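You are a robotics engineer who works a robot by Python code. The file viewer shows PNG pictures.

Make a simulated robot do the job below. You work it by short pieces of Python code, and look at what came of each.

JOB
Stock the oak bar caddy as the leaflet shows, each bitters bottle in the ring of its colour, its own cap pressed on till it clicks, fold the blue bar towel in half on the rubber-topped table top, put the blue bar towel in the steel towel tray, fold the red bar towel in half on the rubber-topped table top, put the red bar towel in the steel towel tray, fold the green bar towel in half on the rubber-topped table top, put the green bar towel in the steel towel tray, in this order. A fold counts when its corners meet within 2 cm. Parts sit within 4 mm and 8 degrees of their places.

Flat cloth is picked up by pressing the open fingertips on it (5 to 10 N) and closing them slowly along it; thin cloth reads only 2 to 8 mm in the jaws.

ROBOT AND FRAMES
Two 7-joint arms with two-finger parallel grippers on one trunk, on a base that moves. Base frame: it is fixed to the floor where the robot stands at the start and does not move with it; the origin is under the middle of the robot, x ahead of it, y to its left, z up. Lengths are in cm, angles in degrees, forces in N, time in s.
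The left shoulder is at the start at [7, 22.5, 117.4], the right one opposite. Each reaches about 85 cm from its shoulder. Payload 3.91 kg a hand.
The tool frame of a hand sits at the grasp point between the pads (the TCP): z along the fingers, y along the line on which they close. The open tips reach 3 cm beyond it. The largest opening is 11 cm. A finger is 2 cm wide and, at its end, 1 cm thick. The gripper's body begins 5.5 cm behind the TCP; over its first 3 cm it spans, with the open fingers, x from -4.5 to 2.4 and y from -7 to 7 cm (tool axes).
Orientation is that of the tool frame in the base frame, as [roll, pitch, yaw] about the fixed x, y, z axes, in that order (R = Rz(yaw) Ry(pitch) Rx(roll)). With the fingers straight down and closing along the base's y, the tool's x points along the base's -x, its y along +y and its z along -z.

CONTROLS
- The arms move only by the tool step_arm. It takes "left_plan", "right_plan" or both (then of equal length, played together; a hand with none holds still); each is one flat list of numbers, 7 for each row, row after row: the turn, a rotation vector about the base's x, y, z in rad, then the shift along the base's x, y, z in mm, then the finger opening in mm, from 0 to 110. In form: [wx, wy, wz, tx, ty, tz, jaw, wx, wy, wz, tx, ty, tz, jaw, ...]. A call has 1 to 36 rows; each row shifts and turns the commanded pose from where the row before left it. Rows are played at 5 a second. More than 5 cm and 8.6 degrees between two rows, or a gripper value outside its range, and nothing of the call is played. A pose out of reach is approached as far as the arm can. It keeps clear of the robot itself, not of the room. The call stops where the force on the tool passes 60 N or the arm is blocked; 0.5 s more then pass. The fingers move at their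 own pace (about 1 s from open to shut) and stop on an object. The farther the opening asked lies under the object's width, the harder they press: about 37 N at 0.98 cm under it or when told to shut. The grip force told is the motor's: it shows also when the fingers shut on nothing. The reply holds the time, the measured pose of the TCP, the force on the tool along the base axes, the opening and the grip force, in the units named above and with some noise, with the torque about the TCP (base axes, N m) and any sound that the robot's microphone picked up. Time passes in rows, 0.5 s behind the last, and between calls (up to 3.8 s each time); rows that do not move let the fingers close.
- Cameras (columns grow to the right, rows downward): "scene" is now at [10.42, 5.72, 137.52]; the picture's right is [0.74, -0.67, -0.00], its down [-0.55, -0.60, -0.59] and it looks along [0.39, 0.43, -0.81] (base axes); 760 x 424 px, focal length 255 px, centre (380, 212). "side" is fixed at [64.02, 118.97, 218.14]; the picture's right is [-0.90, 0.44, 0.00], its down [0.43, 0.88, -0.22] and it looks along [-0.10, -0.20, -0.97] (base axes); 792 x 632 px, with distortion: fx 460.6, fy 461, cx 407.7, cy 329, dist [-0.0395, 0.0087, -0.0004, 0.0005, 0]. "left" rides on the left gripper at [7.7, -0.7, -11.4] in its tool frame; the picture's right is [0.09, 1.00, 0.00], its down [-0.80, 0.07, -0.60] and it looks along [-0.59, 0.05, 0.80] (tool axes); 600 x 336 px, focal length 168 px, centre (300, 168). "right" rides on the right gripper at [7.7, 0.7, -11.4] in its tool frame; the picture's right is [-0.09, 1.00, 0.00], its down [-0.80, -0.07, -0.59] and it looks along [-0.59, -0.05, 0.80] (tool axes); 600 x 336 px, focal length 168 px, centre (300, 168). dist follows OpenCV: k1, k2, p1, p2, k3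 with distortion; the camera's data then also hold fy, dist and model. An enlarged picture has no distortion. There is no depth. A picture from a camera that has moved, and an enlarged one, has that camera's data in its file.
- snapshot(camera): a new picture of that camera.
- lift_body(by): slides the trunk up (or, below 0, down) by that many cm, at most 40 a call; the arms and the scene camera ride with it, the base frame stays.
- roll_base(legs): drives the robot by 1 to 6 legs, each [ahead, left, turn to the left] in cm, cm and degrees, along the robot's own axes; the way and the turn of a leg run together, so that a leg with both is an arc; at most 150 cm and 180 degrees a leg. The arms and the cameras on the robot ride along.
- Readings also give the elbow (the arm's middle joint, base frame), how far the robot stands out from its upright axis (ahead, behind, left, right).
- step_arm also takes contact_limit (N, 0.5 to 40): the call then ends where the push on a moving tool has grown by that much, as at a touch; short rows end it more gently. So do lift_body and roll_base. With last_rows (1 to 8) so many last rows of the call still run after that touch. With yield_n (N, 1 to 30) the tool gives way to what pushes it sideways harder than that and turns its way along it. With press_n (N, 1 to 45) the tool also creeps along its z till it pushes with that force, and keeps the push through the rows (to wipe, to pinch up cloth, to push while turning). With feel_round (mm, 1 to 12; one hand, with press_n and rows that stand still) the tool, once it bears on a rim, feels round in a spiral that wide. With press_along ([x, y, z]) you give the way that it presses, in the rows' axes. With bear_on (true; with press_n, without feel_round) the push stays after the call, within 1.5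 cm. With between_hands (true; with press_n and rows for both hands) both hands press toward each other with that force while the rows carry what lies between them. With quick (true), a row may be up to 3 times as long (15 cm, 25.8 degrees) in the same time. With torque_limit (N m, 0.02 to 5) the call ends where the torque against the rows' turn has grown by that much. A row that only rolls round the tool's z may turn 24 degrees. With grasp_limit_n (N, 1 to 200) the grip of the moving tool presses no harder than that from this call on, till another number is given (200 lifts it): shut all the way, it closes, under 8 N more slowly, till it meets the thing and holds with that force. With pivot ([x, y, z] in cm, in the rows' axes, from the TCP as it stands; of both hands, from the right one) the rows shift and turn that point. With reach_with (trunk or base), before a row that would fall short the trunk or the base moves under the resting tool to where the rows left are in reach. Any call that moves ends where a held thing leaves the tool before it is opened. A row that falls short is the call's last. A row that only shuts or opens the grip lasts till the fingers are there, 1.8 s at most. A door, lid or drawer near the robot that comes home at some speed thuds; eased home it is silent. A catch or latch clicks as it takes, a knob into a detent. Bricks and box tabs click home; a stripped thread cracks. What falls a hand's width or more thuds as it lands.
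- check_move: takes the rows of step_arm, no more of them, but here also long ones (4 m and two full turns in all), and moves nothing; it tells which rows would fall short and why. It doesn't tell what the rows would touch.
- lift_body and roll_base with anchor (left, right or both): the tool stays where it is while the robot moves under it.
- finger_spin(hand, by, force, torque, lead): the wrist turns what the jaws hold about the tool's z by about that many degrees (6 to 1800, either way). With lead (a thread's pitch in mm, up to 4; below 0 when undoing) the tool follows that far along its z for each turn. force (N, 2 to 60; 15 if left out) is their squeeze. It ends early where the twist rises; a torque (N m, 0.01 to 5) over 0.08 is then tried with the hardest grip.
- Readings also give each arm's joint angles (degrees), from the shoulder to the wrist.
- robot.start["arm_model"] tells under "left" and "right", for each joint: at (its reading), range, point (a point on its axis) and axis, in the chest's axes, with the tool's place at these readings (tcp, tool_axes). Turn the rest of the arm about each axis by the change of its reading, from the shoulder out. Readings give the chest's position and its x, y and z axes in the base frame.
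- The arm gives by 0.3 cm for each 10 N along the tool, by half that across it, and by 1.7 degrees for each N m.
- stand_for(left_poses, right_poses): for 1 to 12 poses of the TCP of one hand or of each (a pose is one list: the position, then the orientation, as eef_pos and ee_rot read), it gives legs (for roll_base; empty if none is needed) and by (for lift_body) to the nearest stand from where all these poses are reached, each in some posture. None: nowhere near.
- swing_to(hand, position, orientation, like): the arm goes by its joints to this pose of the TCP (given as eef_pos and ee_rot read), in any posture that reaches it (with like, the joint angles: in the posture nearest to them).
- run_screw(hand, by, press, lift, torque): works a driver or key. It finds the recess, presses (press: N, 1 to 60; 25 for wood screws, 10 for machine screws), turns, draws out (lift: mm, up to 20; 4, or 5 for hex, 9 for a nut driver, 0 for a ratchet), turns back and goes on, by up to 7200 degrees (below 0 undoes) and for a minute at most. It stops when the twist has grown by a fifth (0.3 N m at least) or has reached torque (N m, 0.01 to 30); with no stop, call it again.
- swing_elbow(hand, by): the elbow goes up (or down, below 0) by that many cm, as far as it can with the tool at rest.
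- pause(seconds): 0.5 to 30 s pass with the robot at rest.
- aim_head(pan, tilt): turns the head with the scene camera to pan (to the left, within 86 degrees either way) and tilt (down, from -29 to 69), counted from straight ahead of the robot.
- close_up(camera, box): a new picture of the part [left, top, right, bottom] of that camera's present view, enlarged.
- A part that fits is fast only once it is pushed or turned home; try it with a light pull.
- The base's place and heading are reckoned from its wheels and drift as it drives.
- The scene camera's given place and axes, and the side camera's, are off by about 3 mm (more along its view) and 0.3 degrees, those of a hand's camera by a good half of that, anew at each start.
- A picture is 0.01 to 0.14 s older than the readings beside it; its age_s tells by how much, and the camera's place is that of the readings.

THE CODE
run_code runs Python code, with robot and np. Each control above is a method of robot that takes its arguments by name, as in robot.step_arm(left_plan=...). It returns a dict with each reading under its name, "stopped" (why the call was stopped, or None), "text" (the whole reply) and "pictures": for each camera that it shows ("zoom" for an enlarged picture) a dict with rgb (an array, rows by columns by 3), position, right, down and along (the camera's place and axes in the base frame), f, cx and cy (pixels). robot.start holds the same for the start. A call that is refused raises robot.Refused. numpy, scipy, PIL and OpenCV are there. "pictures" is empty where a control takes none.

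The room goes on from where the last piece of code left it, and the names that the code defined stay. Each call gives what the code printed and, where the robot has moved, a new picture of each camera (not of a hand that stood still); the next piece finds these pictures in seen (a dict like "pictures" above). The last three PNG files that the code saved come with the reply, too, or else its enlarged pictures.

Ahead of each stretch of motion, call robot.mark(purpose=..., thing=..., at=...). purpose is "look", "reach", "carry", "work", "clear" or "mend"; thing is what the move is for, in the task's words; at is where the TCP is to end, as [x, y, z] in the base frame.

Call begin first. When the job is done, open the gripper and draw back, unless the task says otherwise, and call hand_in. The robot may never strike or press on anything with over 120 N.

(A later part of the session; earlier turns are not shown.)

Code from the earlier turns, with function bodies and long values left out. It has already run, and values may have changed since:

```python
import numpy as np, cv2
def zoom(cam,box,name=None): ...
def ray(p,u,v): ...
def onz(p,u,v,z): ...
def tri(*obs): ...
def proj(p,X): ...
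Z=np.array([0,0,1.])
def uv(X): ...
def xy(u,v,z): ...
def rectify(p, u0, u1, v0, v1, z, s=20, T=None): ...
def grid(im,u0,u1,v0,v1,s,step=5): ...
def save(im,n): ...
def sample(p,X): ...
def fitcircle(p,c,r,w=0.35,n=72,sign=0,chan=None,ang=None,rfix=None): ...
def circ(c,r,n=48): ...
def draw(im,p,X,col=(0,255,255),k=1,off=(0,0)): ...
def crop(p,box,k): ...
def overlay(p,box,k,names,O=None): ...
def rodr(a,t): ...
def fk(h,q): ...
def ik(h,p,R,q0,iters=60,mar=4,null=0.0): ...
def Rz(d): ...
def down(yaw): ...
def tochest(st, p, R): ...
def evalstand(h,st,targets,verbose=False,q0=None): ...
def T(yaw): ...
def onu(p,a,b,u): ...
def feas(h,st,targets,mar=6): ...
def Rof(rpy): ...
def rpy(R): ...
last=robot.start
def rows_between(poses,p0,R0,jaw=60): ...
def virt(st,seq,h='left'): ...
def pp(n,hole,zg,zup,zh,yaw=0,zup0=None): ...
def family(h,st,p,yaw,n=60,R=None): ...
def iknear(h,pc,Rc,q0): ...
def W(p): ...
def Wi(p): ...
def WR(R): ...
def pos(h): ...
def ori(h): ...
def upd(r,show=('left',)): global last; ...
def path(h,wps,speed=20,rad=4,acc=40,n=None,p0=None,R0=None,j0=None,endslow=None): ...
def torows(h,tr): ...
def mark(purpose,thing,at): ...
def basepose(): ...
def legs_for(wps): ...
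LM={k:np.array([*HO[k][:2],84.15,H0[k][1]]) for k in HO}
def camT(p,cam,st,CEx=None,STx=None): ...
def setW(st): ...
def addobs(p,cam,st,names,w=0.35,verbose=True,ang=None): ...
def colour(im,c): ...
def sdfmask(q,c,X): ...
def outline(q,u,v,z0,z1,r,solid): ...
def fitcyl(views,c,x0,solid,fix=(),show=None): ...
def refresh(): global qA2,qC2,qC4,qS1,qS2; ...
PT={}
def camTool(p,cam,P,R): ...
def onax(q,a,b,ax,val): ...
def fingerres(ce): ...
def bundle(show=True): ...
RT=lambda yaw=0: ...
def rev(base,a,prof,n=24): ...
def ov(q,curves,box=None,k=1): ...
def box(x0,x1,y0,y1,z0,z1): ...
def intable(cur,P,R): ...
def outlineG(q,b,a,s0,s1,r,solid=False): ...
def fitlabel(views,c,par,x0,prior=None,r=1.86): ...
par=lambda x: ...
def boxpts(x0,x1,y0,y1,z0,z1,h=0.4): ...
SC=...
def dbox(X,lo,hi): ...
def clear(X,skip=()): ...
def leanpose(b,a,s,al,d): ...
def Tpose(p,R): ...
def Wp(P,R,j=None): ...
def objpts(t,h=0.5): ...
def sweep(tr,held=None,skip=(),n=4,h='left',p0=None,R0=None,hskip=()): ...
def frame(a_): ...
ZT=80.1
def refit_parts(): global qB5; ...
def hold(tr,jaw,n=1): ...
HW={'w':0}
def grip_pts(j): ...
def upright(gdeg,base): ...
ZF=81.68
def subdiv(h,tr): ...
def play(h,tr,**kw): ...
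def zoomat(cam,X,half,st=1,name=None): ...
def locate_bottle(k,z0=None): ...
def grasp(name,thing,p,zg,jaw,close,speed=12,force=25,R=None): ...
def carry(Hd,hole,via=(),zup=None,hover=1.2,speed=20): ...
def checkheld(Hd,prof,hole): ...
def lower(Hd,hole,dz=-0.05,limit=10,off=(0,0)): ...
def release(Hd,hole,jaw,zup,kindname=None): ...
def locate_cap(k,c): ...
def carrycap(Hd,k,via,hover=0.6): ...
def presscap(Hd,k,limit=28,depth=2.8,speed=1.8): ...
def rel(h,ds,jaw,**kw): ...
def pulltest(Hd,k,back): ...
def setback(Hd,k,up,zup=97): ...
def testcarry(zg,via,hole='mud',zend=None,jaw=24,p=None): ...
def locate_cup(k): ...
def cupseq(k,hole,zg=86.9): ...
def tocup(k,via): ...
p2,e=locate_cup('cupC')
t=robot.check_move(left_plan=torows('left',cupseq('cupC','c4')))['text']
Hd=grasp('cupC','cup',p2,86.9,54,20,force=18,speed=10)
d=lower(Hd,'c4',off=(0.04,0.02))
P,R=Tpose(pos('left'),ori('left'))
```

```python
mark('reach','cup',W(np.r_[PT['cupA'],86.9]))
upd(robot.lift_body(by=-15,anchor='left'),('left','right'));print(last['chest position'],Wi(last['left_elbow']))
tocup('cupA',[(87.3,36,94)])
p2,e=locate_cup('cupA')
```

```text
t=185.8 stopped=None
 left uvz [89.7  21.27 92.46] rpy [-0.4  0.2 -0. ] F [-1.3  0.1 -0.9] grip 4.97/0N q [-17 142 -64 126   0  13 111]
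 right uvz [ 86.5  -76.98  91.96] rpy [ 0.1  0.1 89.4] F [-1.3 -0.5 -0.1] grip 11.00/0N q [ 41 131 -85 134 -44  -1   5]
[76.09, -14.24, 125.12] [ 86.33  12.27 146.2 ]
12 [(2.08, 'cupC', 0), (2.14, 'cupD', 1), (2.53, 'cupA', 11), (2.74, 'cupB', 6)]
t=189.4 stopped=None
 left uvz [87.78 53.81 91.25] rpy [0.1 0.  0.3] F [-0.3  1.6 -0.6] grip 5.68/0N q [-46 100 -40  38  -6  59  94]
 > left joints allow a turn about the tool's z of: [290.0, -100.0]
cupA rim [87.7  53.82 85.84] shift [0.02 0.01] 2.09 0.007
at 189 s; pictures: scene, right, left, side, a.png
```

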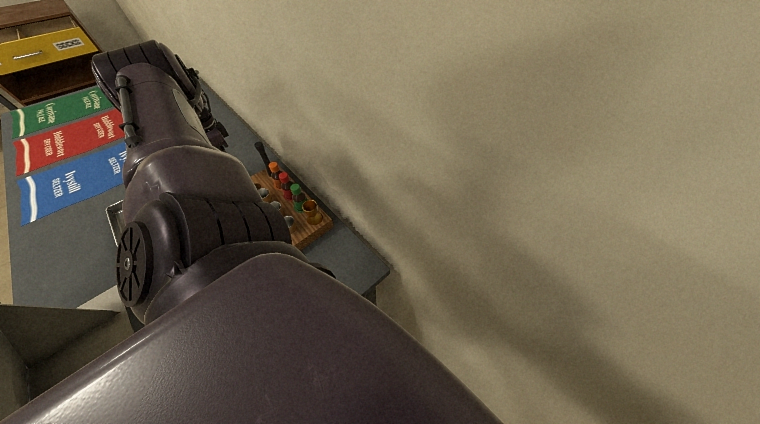

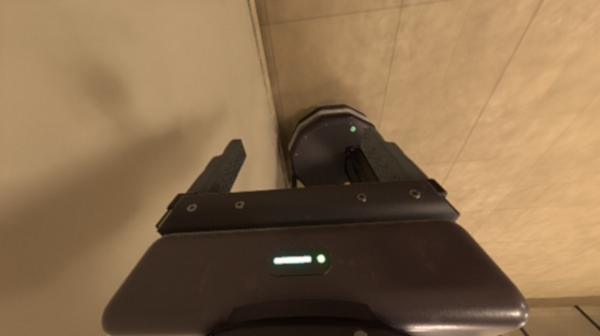

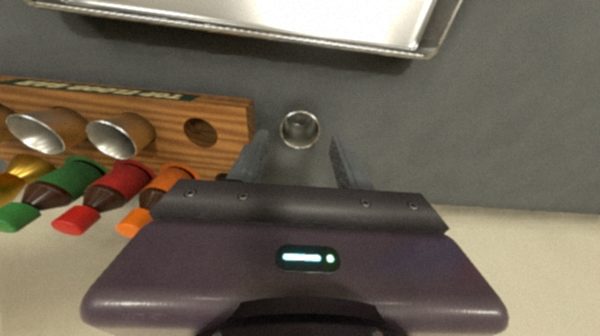

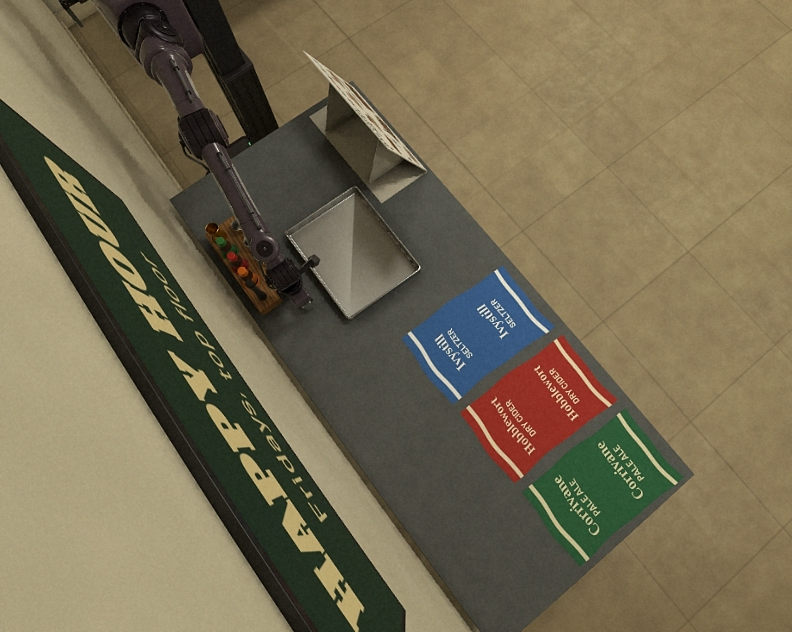

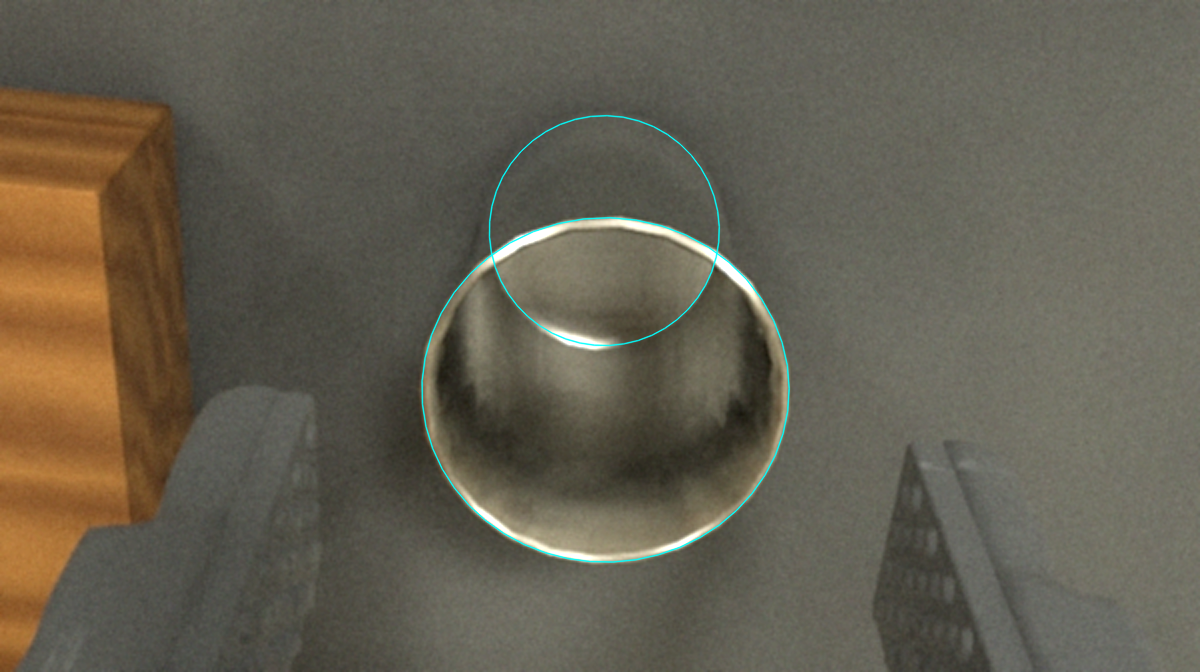

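```python
t=robot.check_move(left_plan=torows('left',cupseq('cupA','c1')))['text'];print(t);assert 'every row' in t
Hd=grasp('cupA','cup',p2,86.9,54,20,force=18,speed=10)
carry(Hd,'c1',via=[(87.7,53.6,93.8)])
z=checkheld(Hd,[(0,1.68),(5.75,2.08)],'c1')
```

```text
left hand would fall short: row 2 (row 2: joint 1 at its end (1 is at the shoulder); short by 2.1 cm and 0.0 degrees; another posture of the arm reaches the last pose; with reach_with the robot looks for a place from which the rows are in reach)
Traceback (most recent call last):
  File "code70", line 2, in <module>
    t=robot.check_move(left_plan=torows('left',cupseq('cupA','c1')))['text'];print(t);assert 'every row' in t
                                                                                             ^^^^^^^^^^^^^^^^
AssertionError
at 189 s; pictures: scene, side
```

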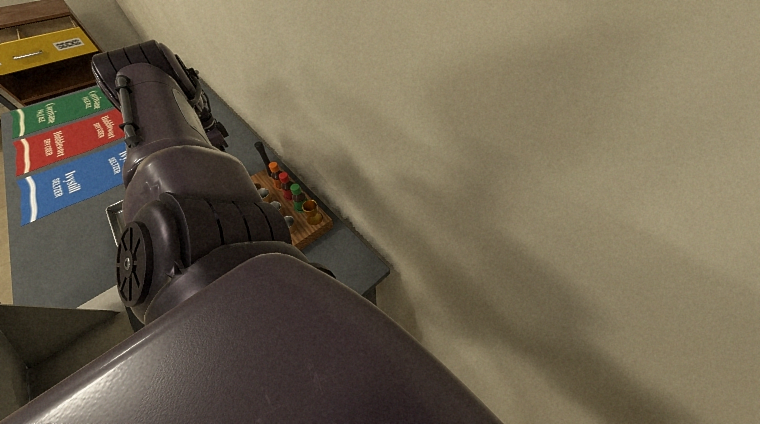

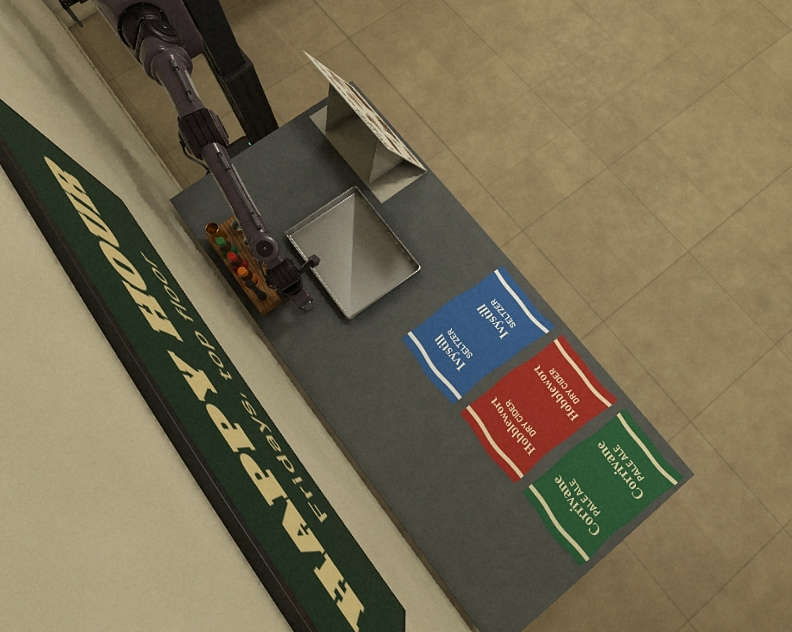

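```python
mark('reach','cup',W(np.r_[p2,86.9]))
upd(robot.lift_body(by=-4.3))
P,R=Tpose(pos('left'),ori('left'));assert np.linalg.norm(P-np.r_[p2,86.9])<0.3
play('left',[Wp(np.r_[p2,86.9],down(0),54),Wp(np.r_[p2,86.9],down(0),20)],grasp_limit_n=18)
P,Rr=Tpose(pos('left'),ori('left'));t,b=SC.pop('cupA');HW['w']=last['left_grip_width']*10
Bb=Rr.T@(np.r_[p2,ZT]-P);print('in hand',Bb);Bb[1]=0
Hd=dict(name='cupA',thing='cup',t=t,Bb=Bb,pts=Bb+objpts(t)*[1,1,-1])
carry(Hd,'c1',via=[(87.7,53.6,93.8)])
z=checkheld(Hd,[(0,1.68),(5.75,2.08)],'c1')
```

```text
t=190.5 stopped=None
 left uvz [87.79 53.83 86.99] rpy [0.1 0.1 0.4] F [ 0.2 -1.2 -1.1] grip 5.68/0N q [-47 100 -40  37  -5  59  94]
t=191.9 stopped=None
 left uvz [87.64 53.81 86.83] rpy [-0.1 -0.3 -0.2] F [-0.2  2.  -0.6] grip 4.03/16N q [-47 100 -40  37  -5  60  93]
 > left joints allow a turn about the tool's z of: [290.0, -100.0]
in hand [-0.02  0.02  6.73]
9 clear [(1.2, 'held-caddy', 8), (2.45, 'cupB', 8), (2.87, 'caddy', 0), (3.07, 'held-cupB', 8)]
t=194.0 stopped=None
 left uvz [89.67 42.32 92.11] rpy [-0.   0.2  0.3] F [-0.7  0.1 -0.7] grip 4.03/16N q [-10 126 -69  83  -9  42  96]
 > left joints allow a turn about the tool's z of: [310.0, -110.0]
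foot off [-0.04  0.03  1.2 ]
at 194 s; pictures: scene, right, left, side, a.png
```

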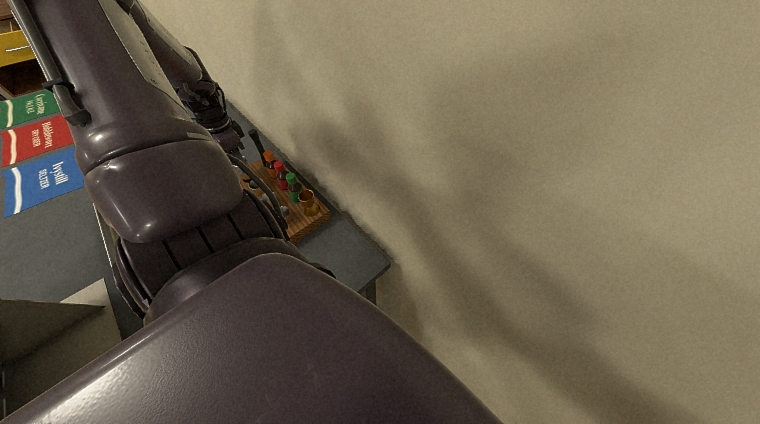

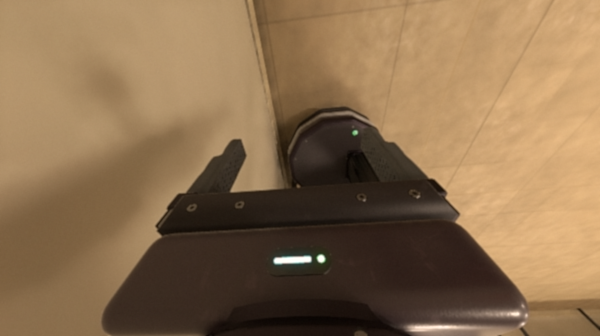

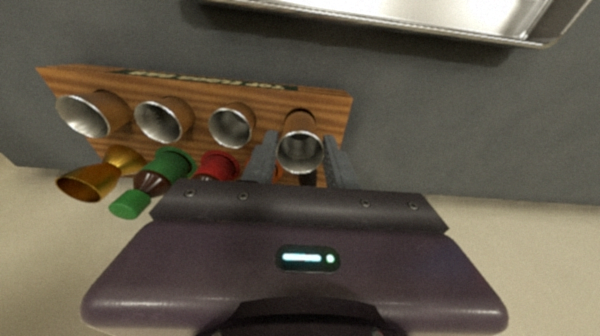

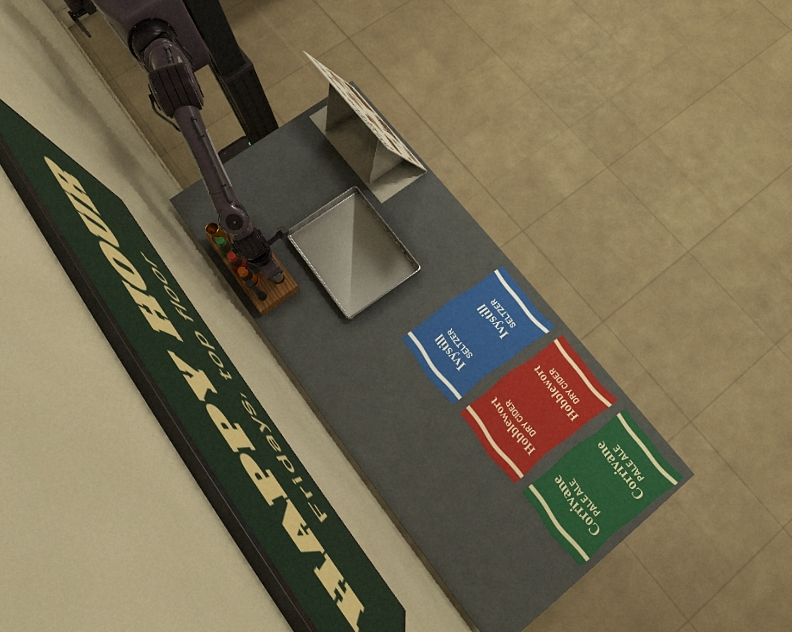

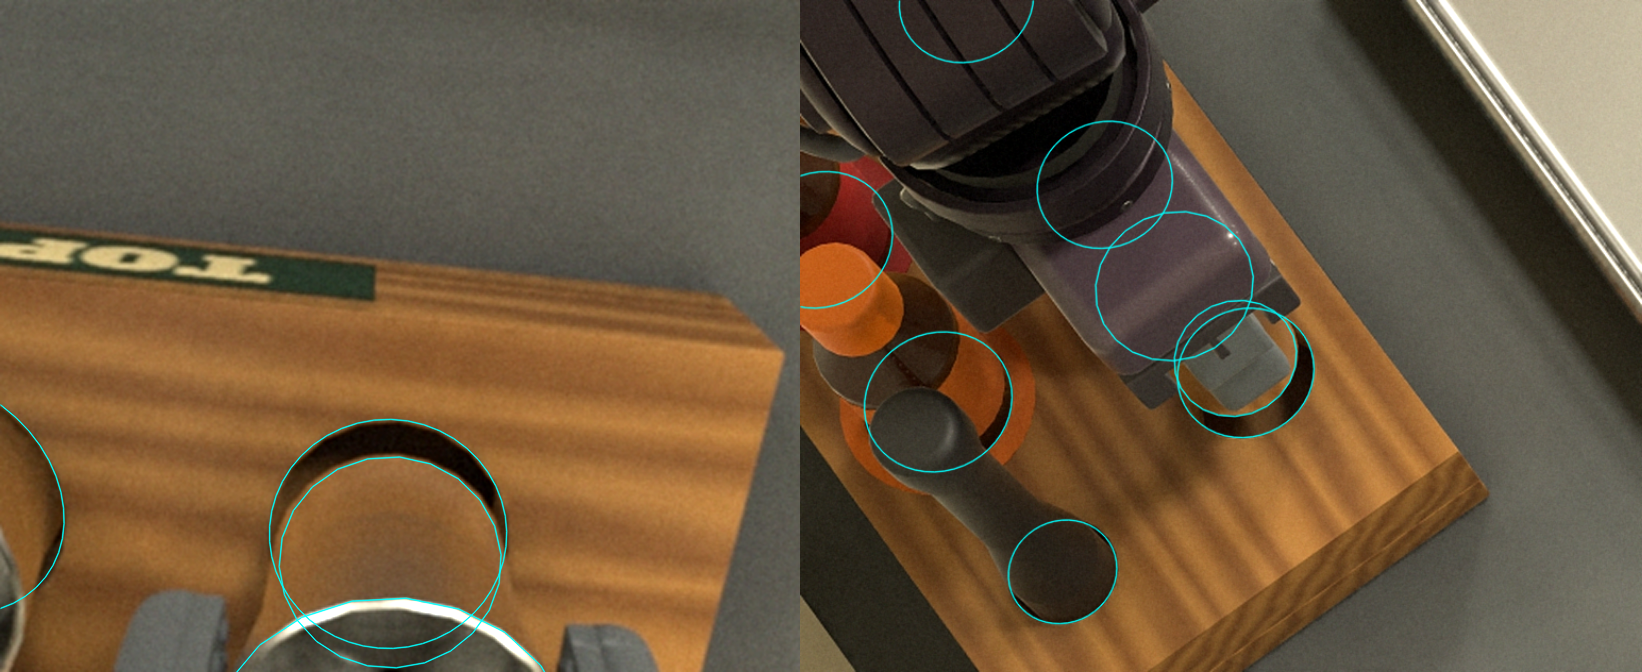

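```python
d=lower(Hd,'c1',off=(0.01,0.0));assert d<0.3
release(Hd,'c1',50,95)
cur=sum([rev([*LM[k][:2],ZF],Z,[(6.55,1.86),(11.1,1.2)]) for k in ('red','green','orange')],[])+[circ([*LM[k][:2],ZF+5.74],2.08) for k in ('c1','c2','c3','c4')]+[circ([*LM['jig'][:2],ZF+8.65],2.0),circ([*LM['mud'][:2],ZF+14.6],1.2)]
z,q=zoomat('left',np.r_[91,33,87],85);save(ov(q,cur,None,2),'a.png')
z,q=zoomat('scene',np.r_[94,30,87],50);save(ov(q,cur,None,2),'b.png')
```

```text
t=196.3 stopped=None
 left uvz [89.73 42.25 88.44] rpy [ 0.3  0.  -0.2] F [-1.8  1.  -0.8] grip 4.00/16N q [-12 121 -68  82 -10  38  95]
 > left joints allow a turn about the tool's z of: [310.0, -110.0]
foot [ 0.05 -0.01  0.03]
clear [(0.37, 'cupA', 0), (0.77, 'cupB', 0), (1.24, 'caddy', 0)]
t=198.4 stopped=None
 left uvz [89.7  42.26 94.97] rpy [ 0.  -0.3 -0.2] F [-1.1  0.9 -1.7] grip 5.02/0N q [ -8 130 -71  85  -8  44  96]
 > left joints allow a turn about the tool's z of: [320.0, -110.0]
at 198 s; pictures: scene, left, side, a.png, b.png
```

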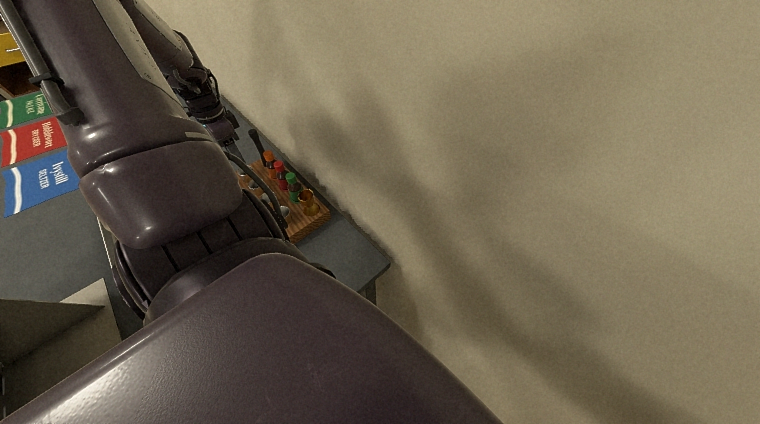

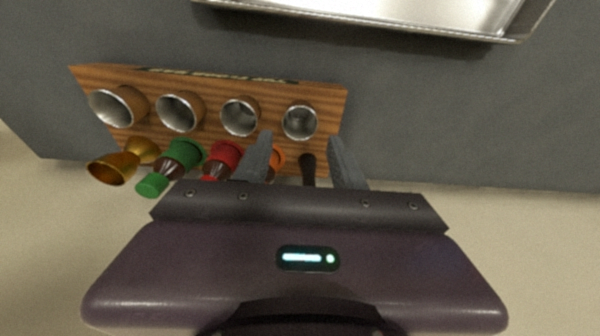

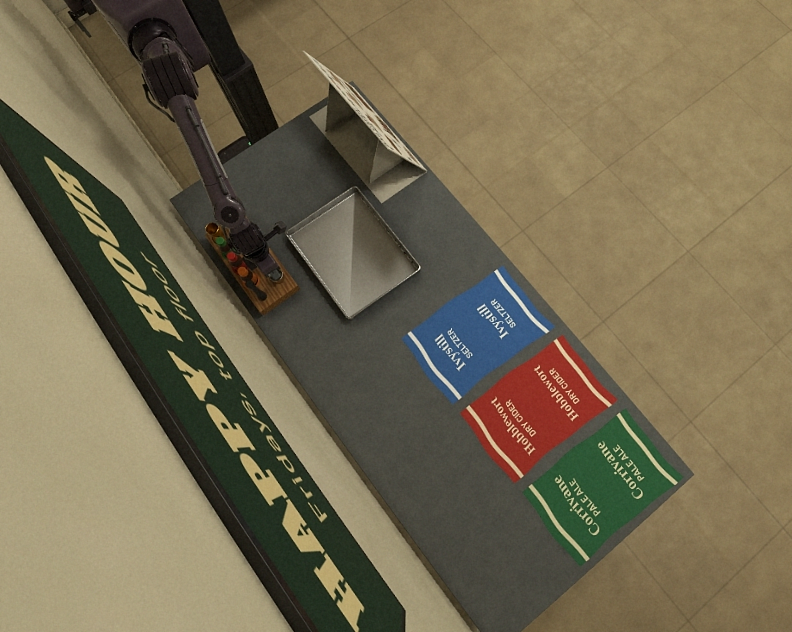

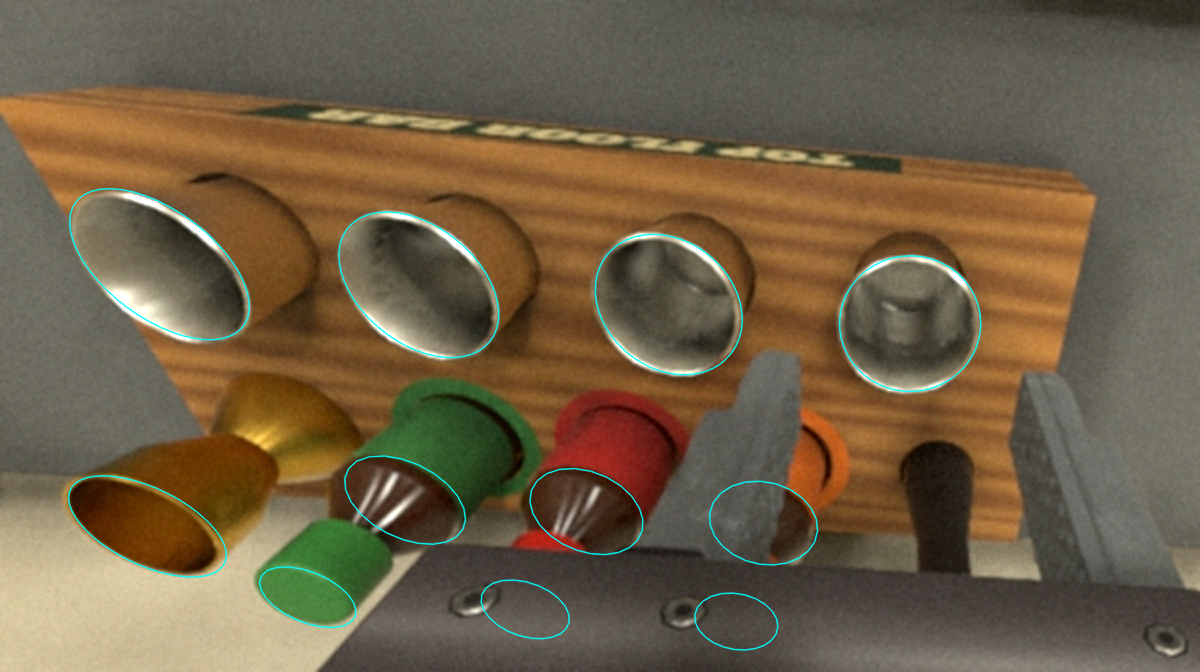

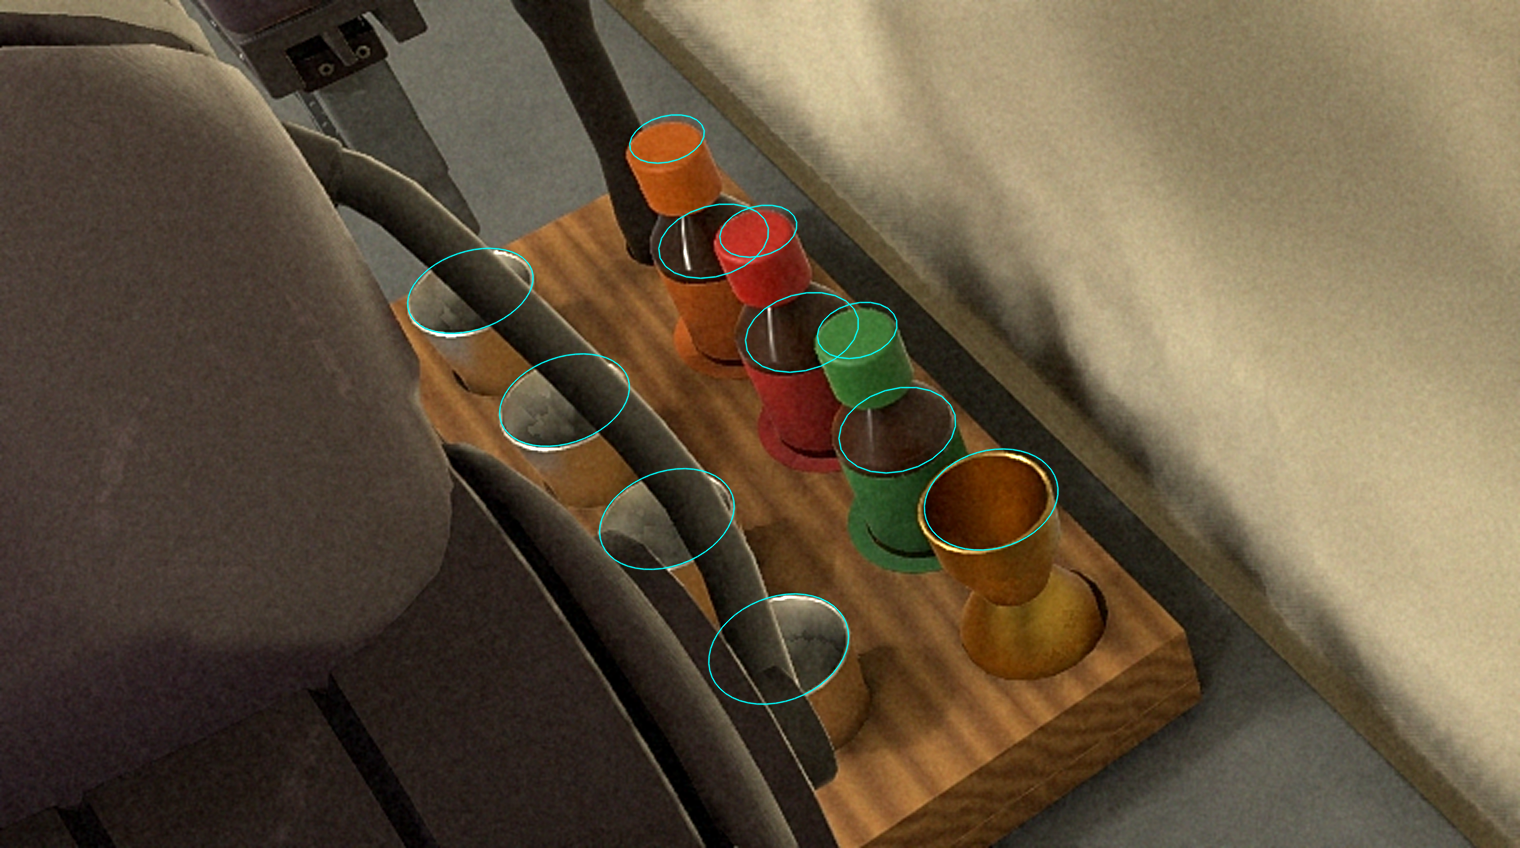

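```python
def topview(u0,u1,v0,v1,z,s,name=None,cam='side',st=0):
    p=camT(robot.snapshot(camera=cam)['pictures'][cam],cam,st);px=proj(p,np.array([[u,v,z] for u in (u0,u1) for v in (v0,v1)]))
    Hh,Ww=p['rgb'].shape[:2];bx=[int(max(px[:,0].min(),0)),int(max(px[:,1].min(),0)),int(min(px[:,0].max()+1,Ww)),int(min(px[:,1].max()+1,Hh))]
    q=camT(zoom(cam,bx),cam,st);im=rect(q,u0,u1,v0,v1,z,s)
    if name: save(grid(im,u0,u1,v0,v1,s),name)
    return im,q
def rect(q,u0,u1,v0,v1,z,s):
    VV,UU=np.meshgrid(np.arange(v1,v0,-1/s),np.arange(u1,u0,-1/s));X=np.stack([UU,VV,0*UU+z],-1)
    px=proj(q,X.reshape(-1,3)).reshape(*UU.shape,2).astype(np.float32);return cv2.remap(q['rgb'],px[...,0],px[...,1],cv2.INTER_CUBIC)
im,qT=topview(26,76,76,168,80.3,14,'a.png')
im2,qTr=topview(46,86,25,72,82.6,18,'b.png')
z=zoom('scene',[0,85,130,225],'c.png')
```

```text
at 198 s; pictures: a.png, b.png, c.png
```

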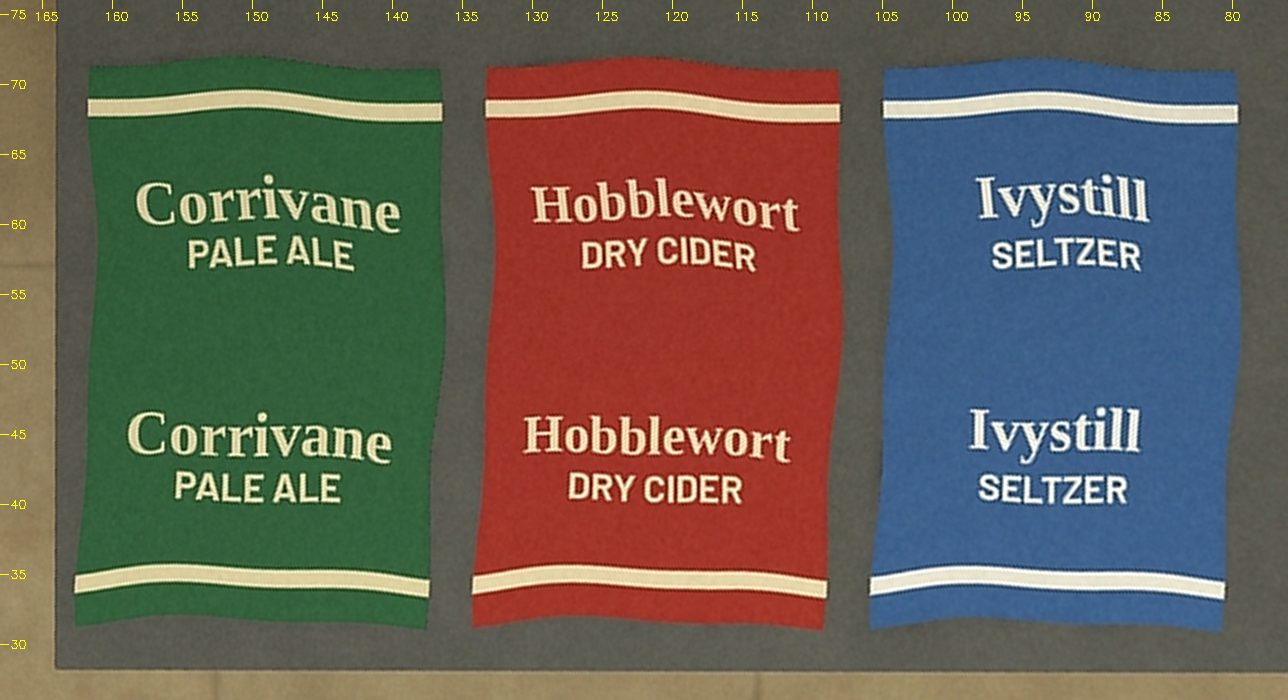

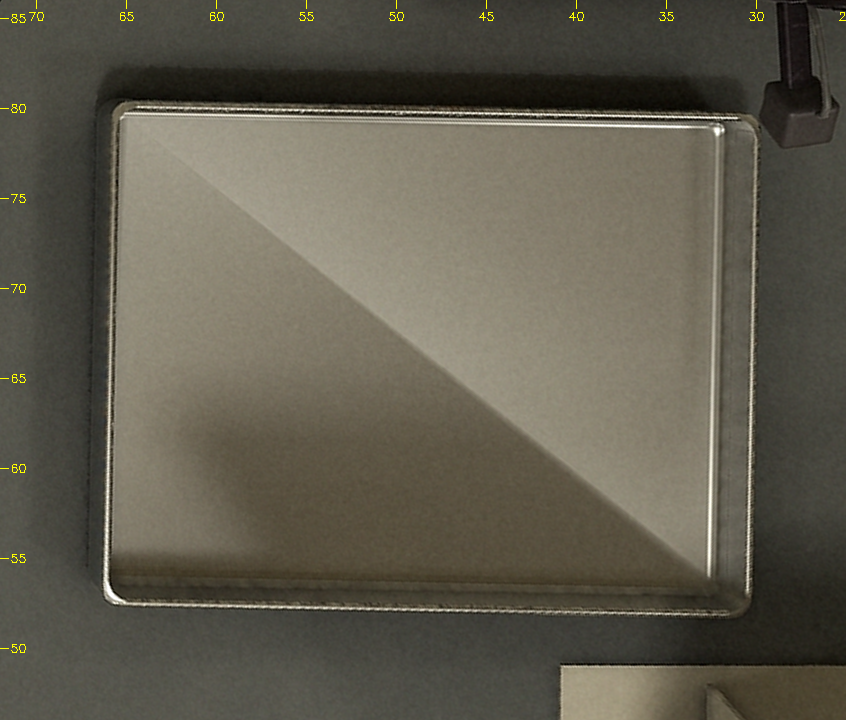

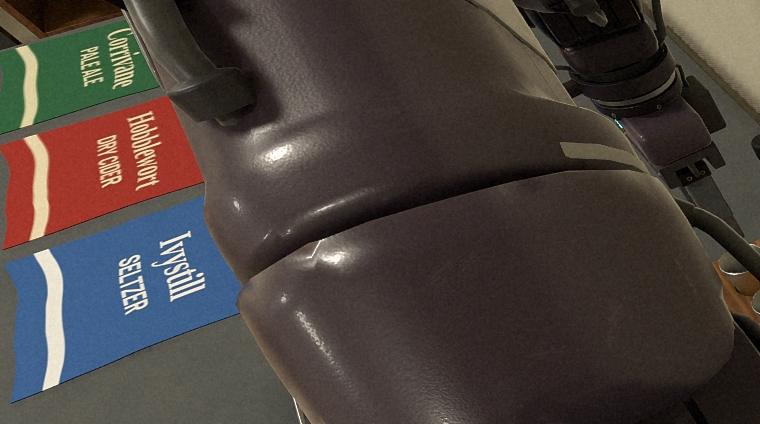

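```python
im,q=topview(28,44,78,108,80.3,36,'a.png')
z=zoom('scene',[0,165,70,225],'b.png')
def okpose(h,st,p,R,q0s,mar=6):
    pc,Rc,Rb,c=tochest(st,np.array(p,float),R);best=(9,None)
    for q0 in q0s:
        q,e,P=ik(h,pc,Rc,q0,iters=40,mar=mar)
        if e<0.1: return 0,q,Rb@P[3]+c
        if e<best[0]: best=(e,q,Rb@P[3]+c)
    return best if best[1] is not None else (9,q,P[3])
Q0=[[90,30,-90,110,-50,-10,60],[60,60,-90,110,-40,-10,60],[120,10,-100,100,-40,20,90],[20,130,-30,110,-70,20,20]]
for uc,zc in ((5,121),(10,121),(5,128),(10,128),(15,128),(15,134)):
    st=(uc,93,0,zc);out=[]
    for n,p in [('near',[33,104,83.2]),('lift',[37,104,95]),('mid',[51,104,101]),('far',[70,104,83.5]),('hang',[66,104,106]),('trayfar',[76,104,85])]:
        out.append((n,[round(okpose('left',st,p,down(y),Q0)[0],1) for y in (-90,0,180)]))
    print(uc,zc,out)
```

```text
5 121 [('near', [0, np.float64(2.6), 0]), ('lift', [0, np.float64(4.4), 0]), ('mid', [0, 0, 0]), ('far', [0, 0, 0]), ('hang', [0, 0, 0]), ('trayfar', [np.float64(3.3), np.float64(3.5), np.float64(3.6)])]
10 121 [('near', [0, np.float64(3.4), 0]), ('lift', [np.float64(3.3), np.float64(6.0), np.float64(2.3)]), ('mid', [0, np.float64(1.5), 0]), ('far', [0, 0, 0]), ('hang', [0, 0, 0]), ('trayfar', [np.float64(0.3), np.float64(0.3), np.float64(0.3)])]
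5 128 [('near', [0, np.float64(0.2), 0]), ('lift', [0, np.float64(2.9), 0]), ('mid', [0, 0, 0]), ('far', [np.float64(1.2), np.float64(1.1), np.float64(1.4)]), ('hang', [0, 0, 0]), ('trayfar', [np.float64(4.5), np.float64(4.8), np.float64(4.4)])]
10 128 [('near', [0, np.float64(0.9), 0]), ('lift', [0, np.float64(4.1), 0]), ('mid', [0, np.float64(1.1), 0]), ('far', [0, 0, 0]), ('hang', [0, 0, 0]), ('trayfar', [np.float64(1.5), np.float64(1.3), np.float64(1.9)])]
15 128 [('near', [0, np.float64(1.4), 0]), ('lift', [np.float64(3.2), np.float64(5.7), np.float64(3.7)]), ('mid', [0, np.float64(2.9), 0]), ('far', [0, 0, 0]), ('hang', [0, 0, 0]), ('trayfar', [0, 0, 0])]
15 134 [('near', [0, 0, 0]), ('lift', [0, np.float64(3.1), 0]), ('mid', [0, np.float64(1.7), 0]), ('far', [0, 0, 0]), ('hang', [0, 0, 0]), ('trayfar', [0, 0, 0])]
at 198 s; pictures: a.png, b.png
```

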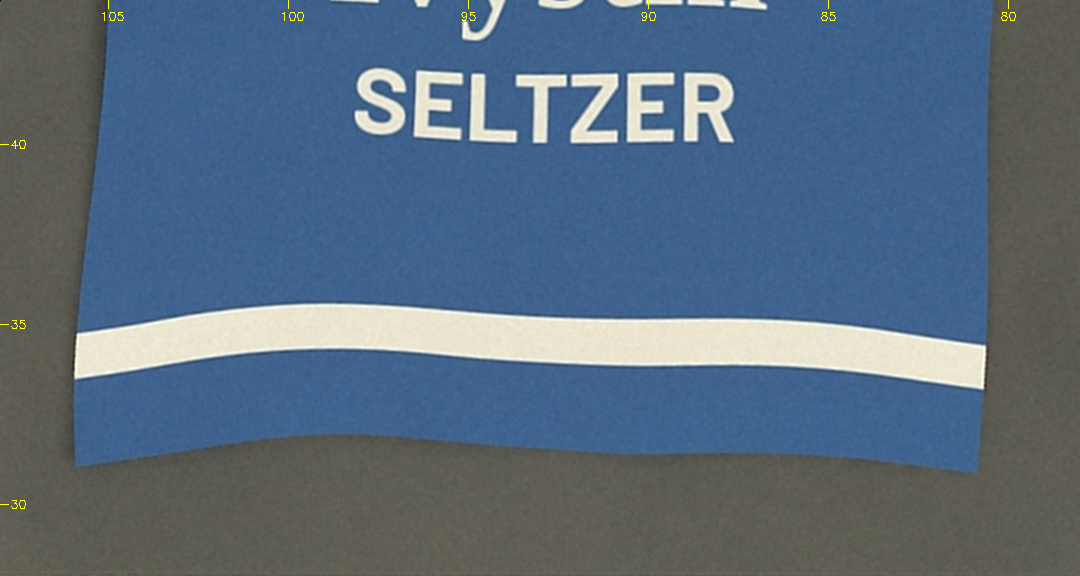

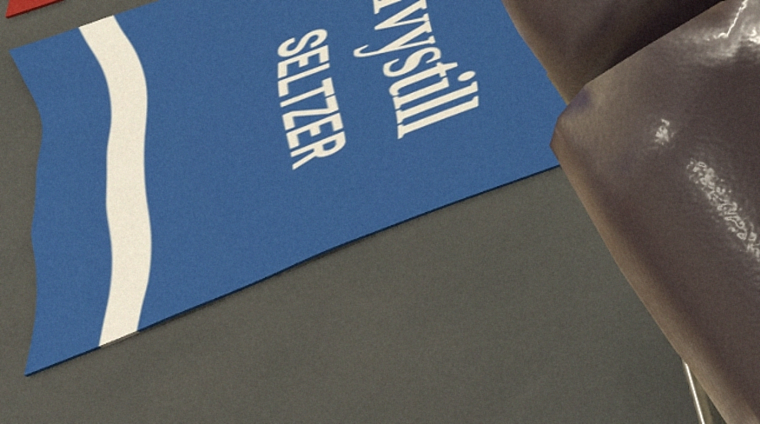

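```python
for uc,zc in ((18,134.7),(18,130),(21,134.7)):
    st=(uc,92,0,zc);print(uc,zc)
    for n,p in [('pinch',[51,102.3,83.2]),('lift',[51,102.3,106]),('far',[70,102.3,84]),('hang',[56,102.3,108]),('tray',[75,102.3,85])]:
        S=family('left',st,p,-90,n=50)
        if S: b=max(S,key=lambda s:s[2]);print('  ',n,len(S),b[0].round(),'mar',round(b[2]),'elbow',b[1].round())
        else: print('  ',n,'none')
cp=np.array(last['chest position']);hd=last['robot x, y, heading'][2];Rb=Rz(hd)
for pc in ([16,49,-21],[18,50,-20]):
    tr=path('left',[(cp+Rb@np.array(pc,float),Rb@down(-90),60)])
    print(pc,robot.check_move(left_plan=torows('left',tr))['text'])
```

```text
18 134.7
   pinch 22 [-16.   7. -22. 105.  -9. -88. -58.] mar 27 elbow [ 18. 117. 106.]
   lift 13 [ 118.   29. -124.  131.  -60.    6.   96.] mar 23 elbow [ 49. 127. 147.]
   far 18 [ 26.   2. -15.  60. -60. -80. -18.] mar 24 elbow [ 40. 115. 109.]
   hang 9 [ 115.   31. -119.  122.  -66.   11.   88.] mar 18 elbow [ 49. 128. 145.]
   tray 20 [  75.    5. -121.   44.  -57.   11.   46.] mar 26 elbow [ 54. 115. 126.]
18 130
   pinch 17 [  81.   28. -123.  110.  -57.  -19.   78.] mar 24 elbow [ 52. 127. 125.]
   lift 18 [ 127.   30. -123.  134.  -59.   15.   98.] mar 24 elbow [ 47. 128. 146.]
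   far 14 [  84.   15. -123.   71.  -56.    6.   59.] mar 24 elbow [ 54. 120. 126.]
   hang 5 [ 124.   31. -119.  124.  -66.   19.   89.] mar 18 elbow [ 47. 128. 144.]
   tray 18 [  79.   10. -113.   52.  -64.    6.   46.] mar 20 elbow [ 54. 118. 124.]
21 134.7
   pinch 24 [-21.  10. -26. 110.   3. -87. -65.] mar 28 elbow [ 19. 119. 106.]
   lift 5 [ 115.   30. -120.  136.  -63.    3.  101.] mar 21 elbow [ 53. 128. 145.]
   far 23 [  75.   17. -117.   70.  -56.   -3.   55.] mar 28 elbow [ 56. 121. 127.]
   hang 7 [ 120.   30. -123.  128.  -61.   11.   94.] mar 23 elbow [ 52. 128. 148.]
   tray 26 [  76.   11. -118.   56.  -57.    5.   51.] mar 27 elbow [ 57. 118. 127.]
[16, 49, -21] every row is in reach
[18, 50, -20] every row is in reach
at 198 s; pictures: scene, side
```

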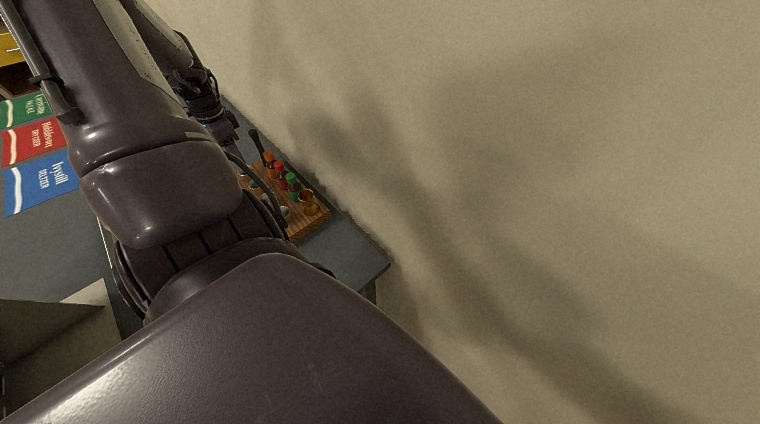

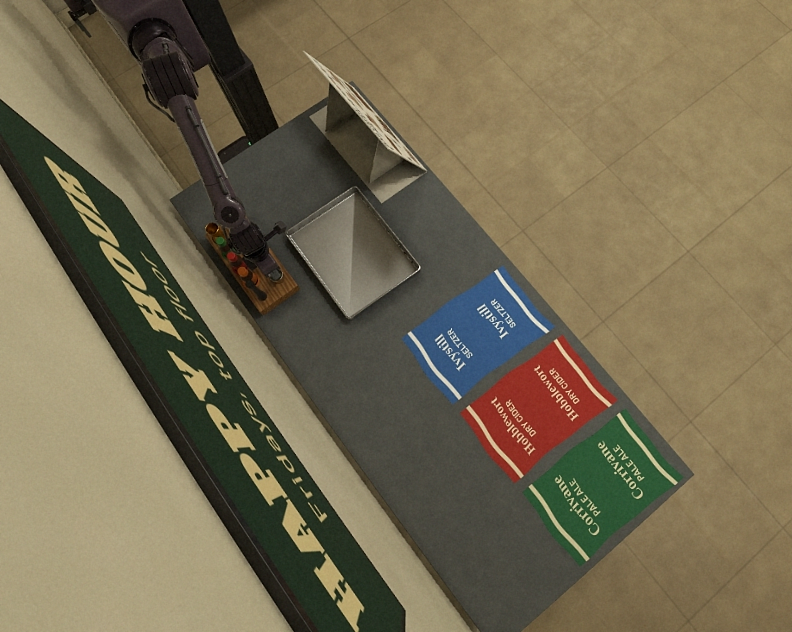

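```python
mark('clear','oak bar caddy',pos('left')+[0,0,13])
upd(robot.lift_body(by=13),('left','right'))
cp=np.array(last['chest position']);Rb=Rz(last['robot x, y, heading'][2]);tgt=cp+Rb@np.array([17,49,-20.])
tr=path('left',[(tgt,Rb@down(-90),60)],speed=22);print(sweep(tr))
mark('clear','oak bar caddy',tgt);play('left',tr)
print(basepose(),last['stands out'],Wi(last['left_elbow']))
L=legs_for([(26,-42,0),(-3,-22,0),(-1,30,0),(8,88,0),(18,92,0)]);print(L)
mark('reach','blue bar towel',W([35,141,113.7]))
upd(robot.roll_base(legs=L),('left','right'));print(basepose())
mark('look','blue bar towel',pos('left'))
upd(robot.aim_head(pan=0,tilt=62),())
```

```text
t=200.6 stopped=None
 left uvz [ 89.76  42.27 107.91] rpy [-0.1 -0.3 -0.2] F [-1.1  1.2 -0.4] grip 5.02/0N q [ -9 130 -71  85  -8  44  97]
 right uvz [ 86.59 -76.93 100.58] rpy [ 0.1  0.1 89.4] F [-1.  -0.6 -0.4] grip 11.00/0N q [ 41 130 -85 134 -44  -1   5]
[(9.66, 'wall', 9), (9.8, 'mud', 0), (13.12, 'orange', 0), (14.37, 'red', 1)]
t=204.4 stopped=None
 left uvz [ 88.94  18.68 113.94] rpy [ -0.4   0.2 -90.1] F [-1.7 -0.  -1.4] grip 5.92/0N q [ 43 146 -61 135 -60  24   6]
 > left joints allow a turn about the tool's z of: [170.0, -170.0]
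(np.float64(71.2400372184007), np.float64(-29.929402947749313), np.float64(-0.4233434151583513)) [26.0, 26.0, 59.0, 57.0] [ 63.36  10.64 152.  ]
[[-45.2, -12.24, 0.42], [-29.0, 20.0, 0.0], [2.0, 52.0, 0.0], [9.0, 58.0, 0.0], [10.0, 4.0, 0.0]]
t=216.5 stopped=None
 left uvz [ 33.39 141.77 113.84] rpy [ -0.2   0.1 -88.4] F [-2.1  0.5 -0.4] grip 5.92/0N q [ 43 146 -62 135 -60  24   6]
 right uvz [ 33.82  45.99 100.61] rpy [ 0.1  0.1 91.1] F [-0.6 -2.   0.4] grip 11.00/0N q [ 41 130 -85 134 -44  -1   5]
(np.float64(17.198016025051437), np.float64(91.95303075513336), np.float64(1.0766565848416487))
t=218.1 stopped=None
at 218 s; pictures: scene, right, left, side
```

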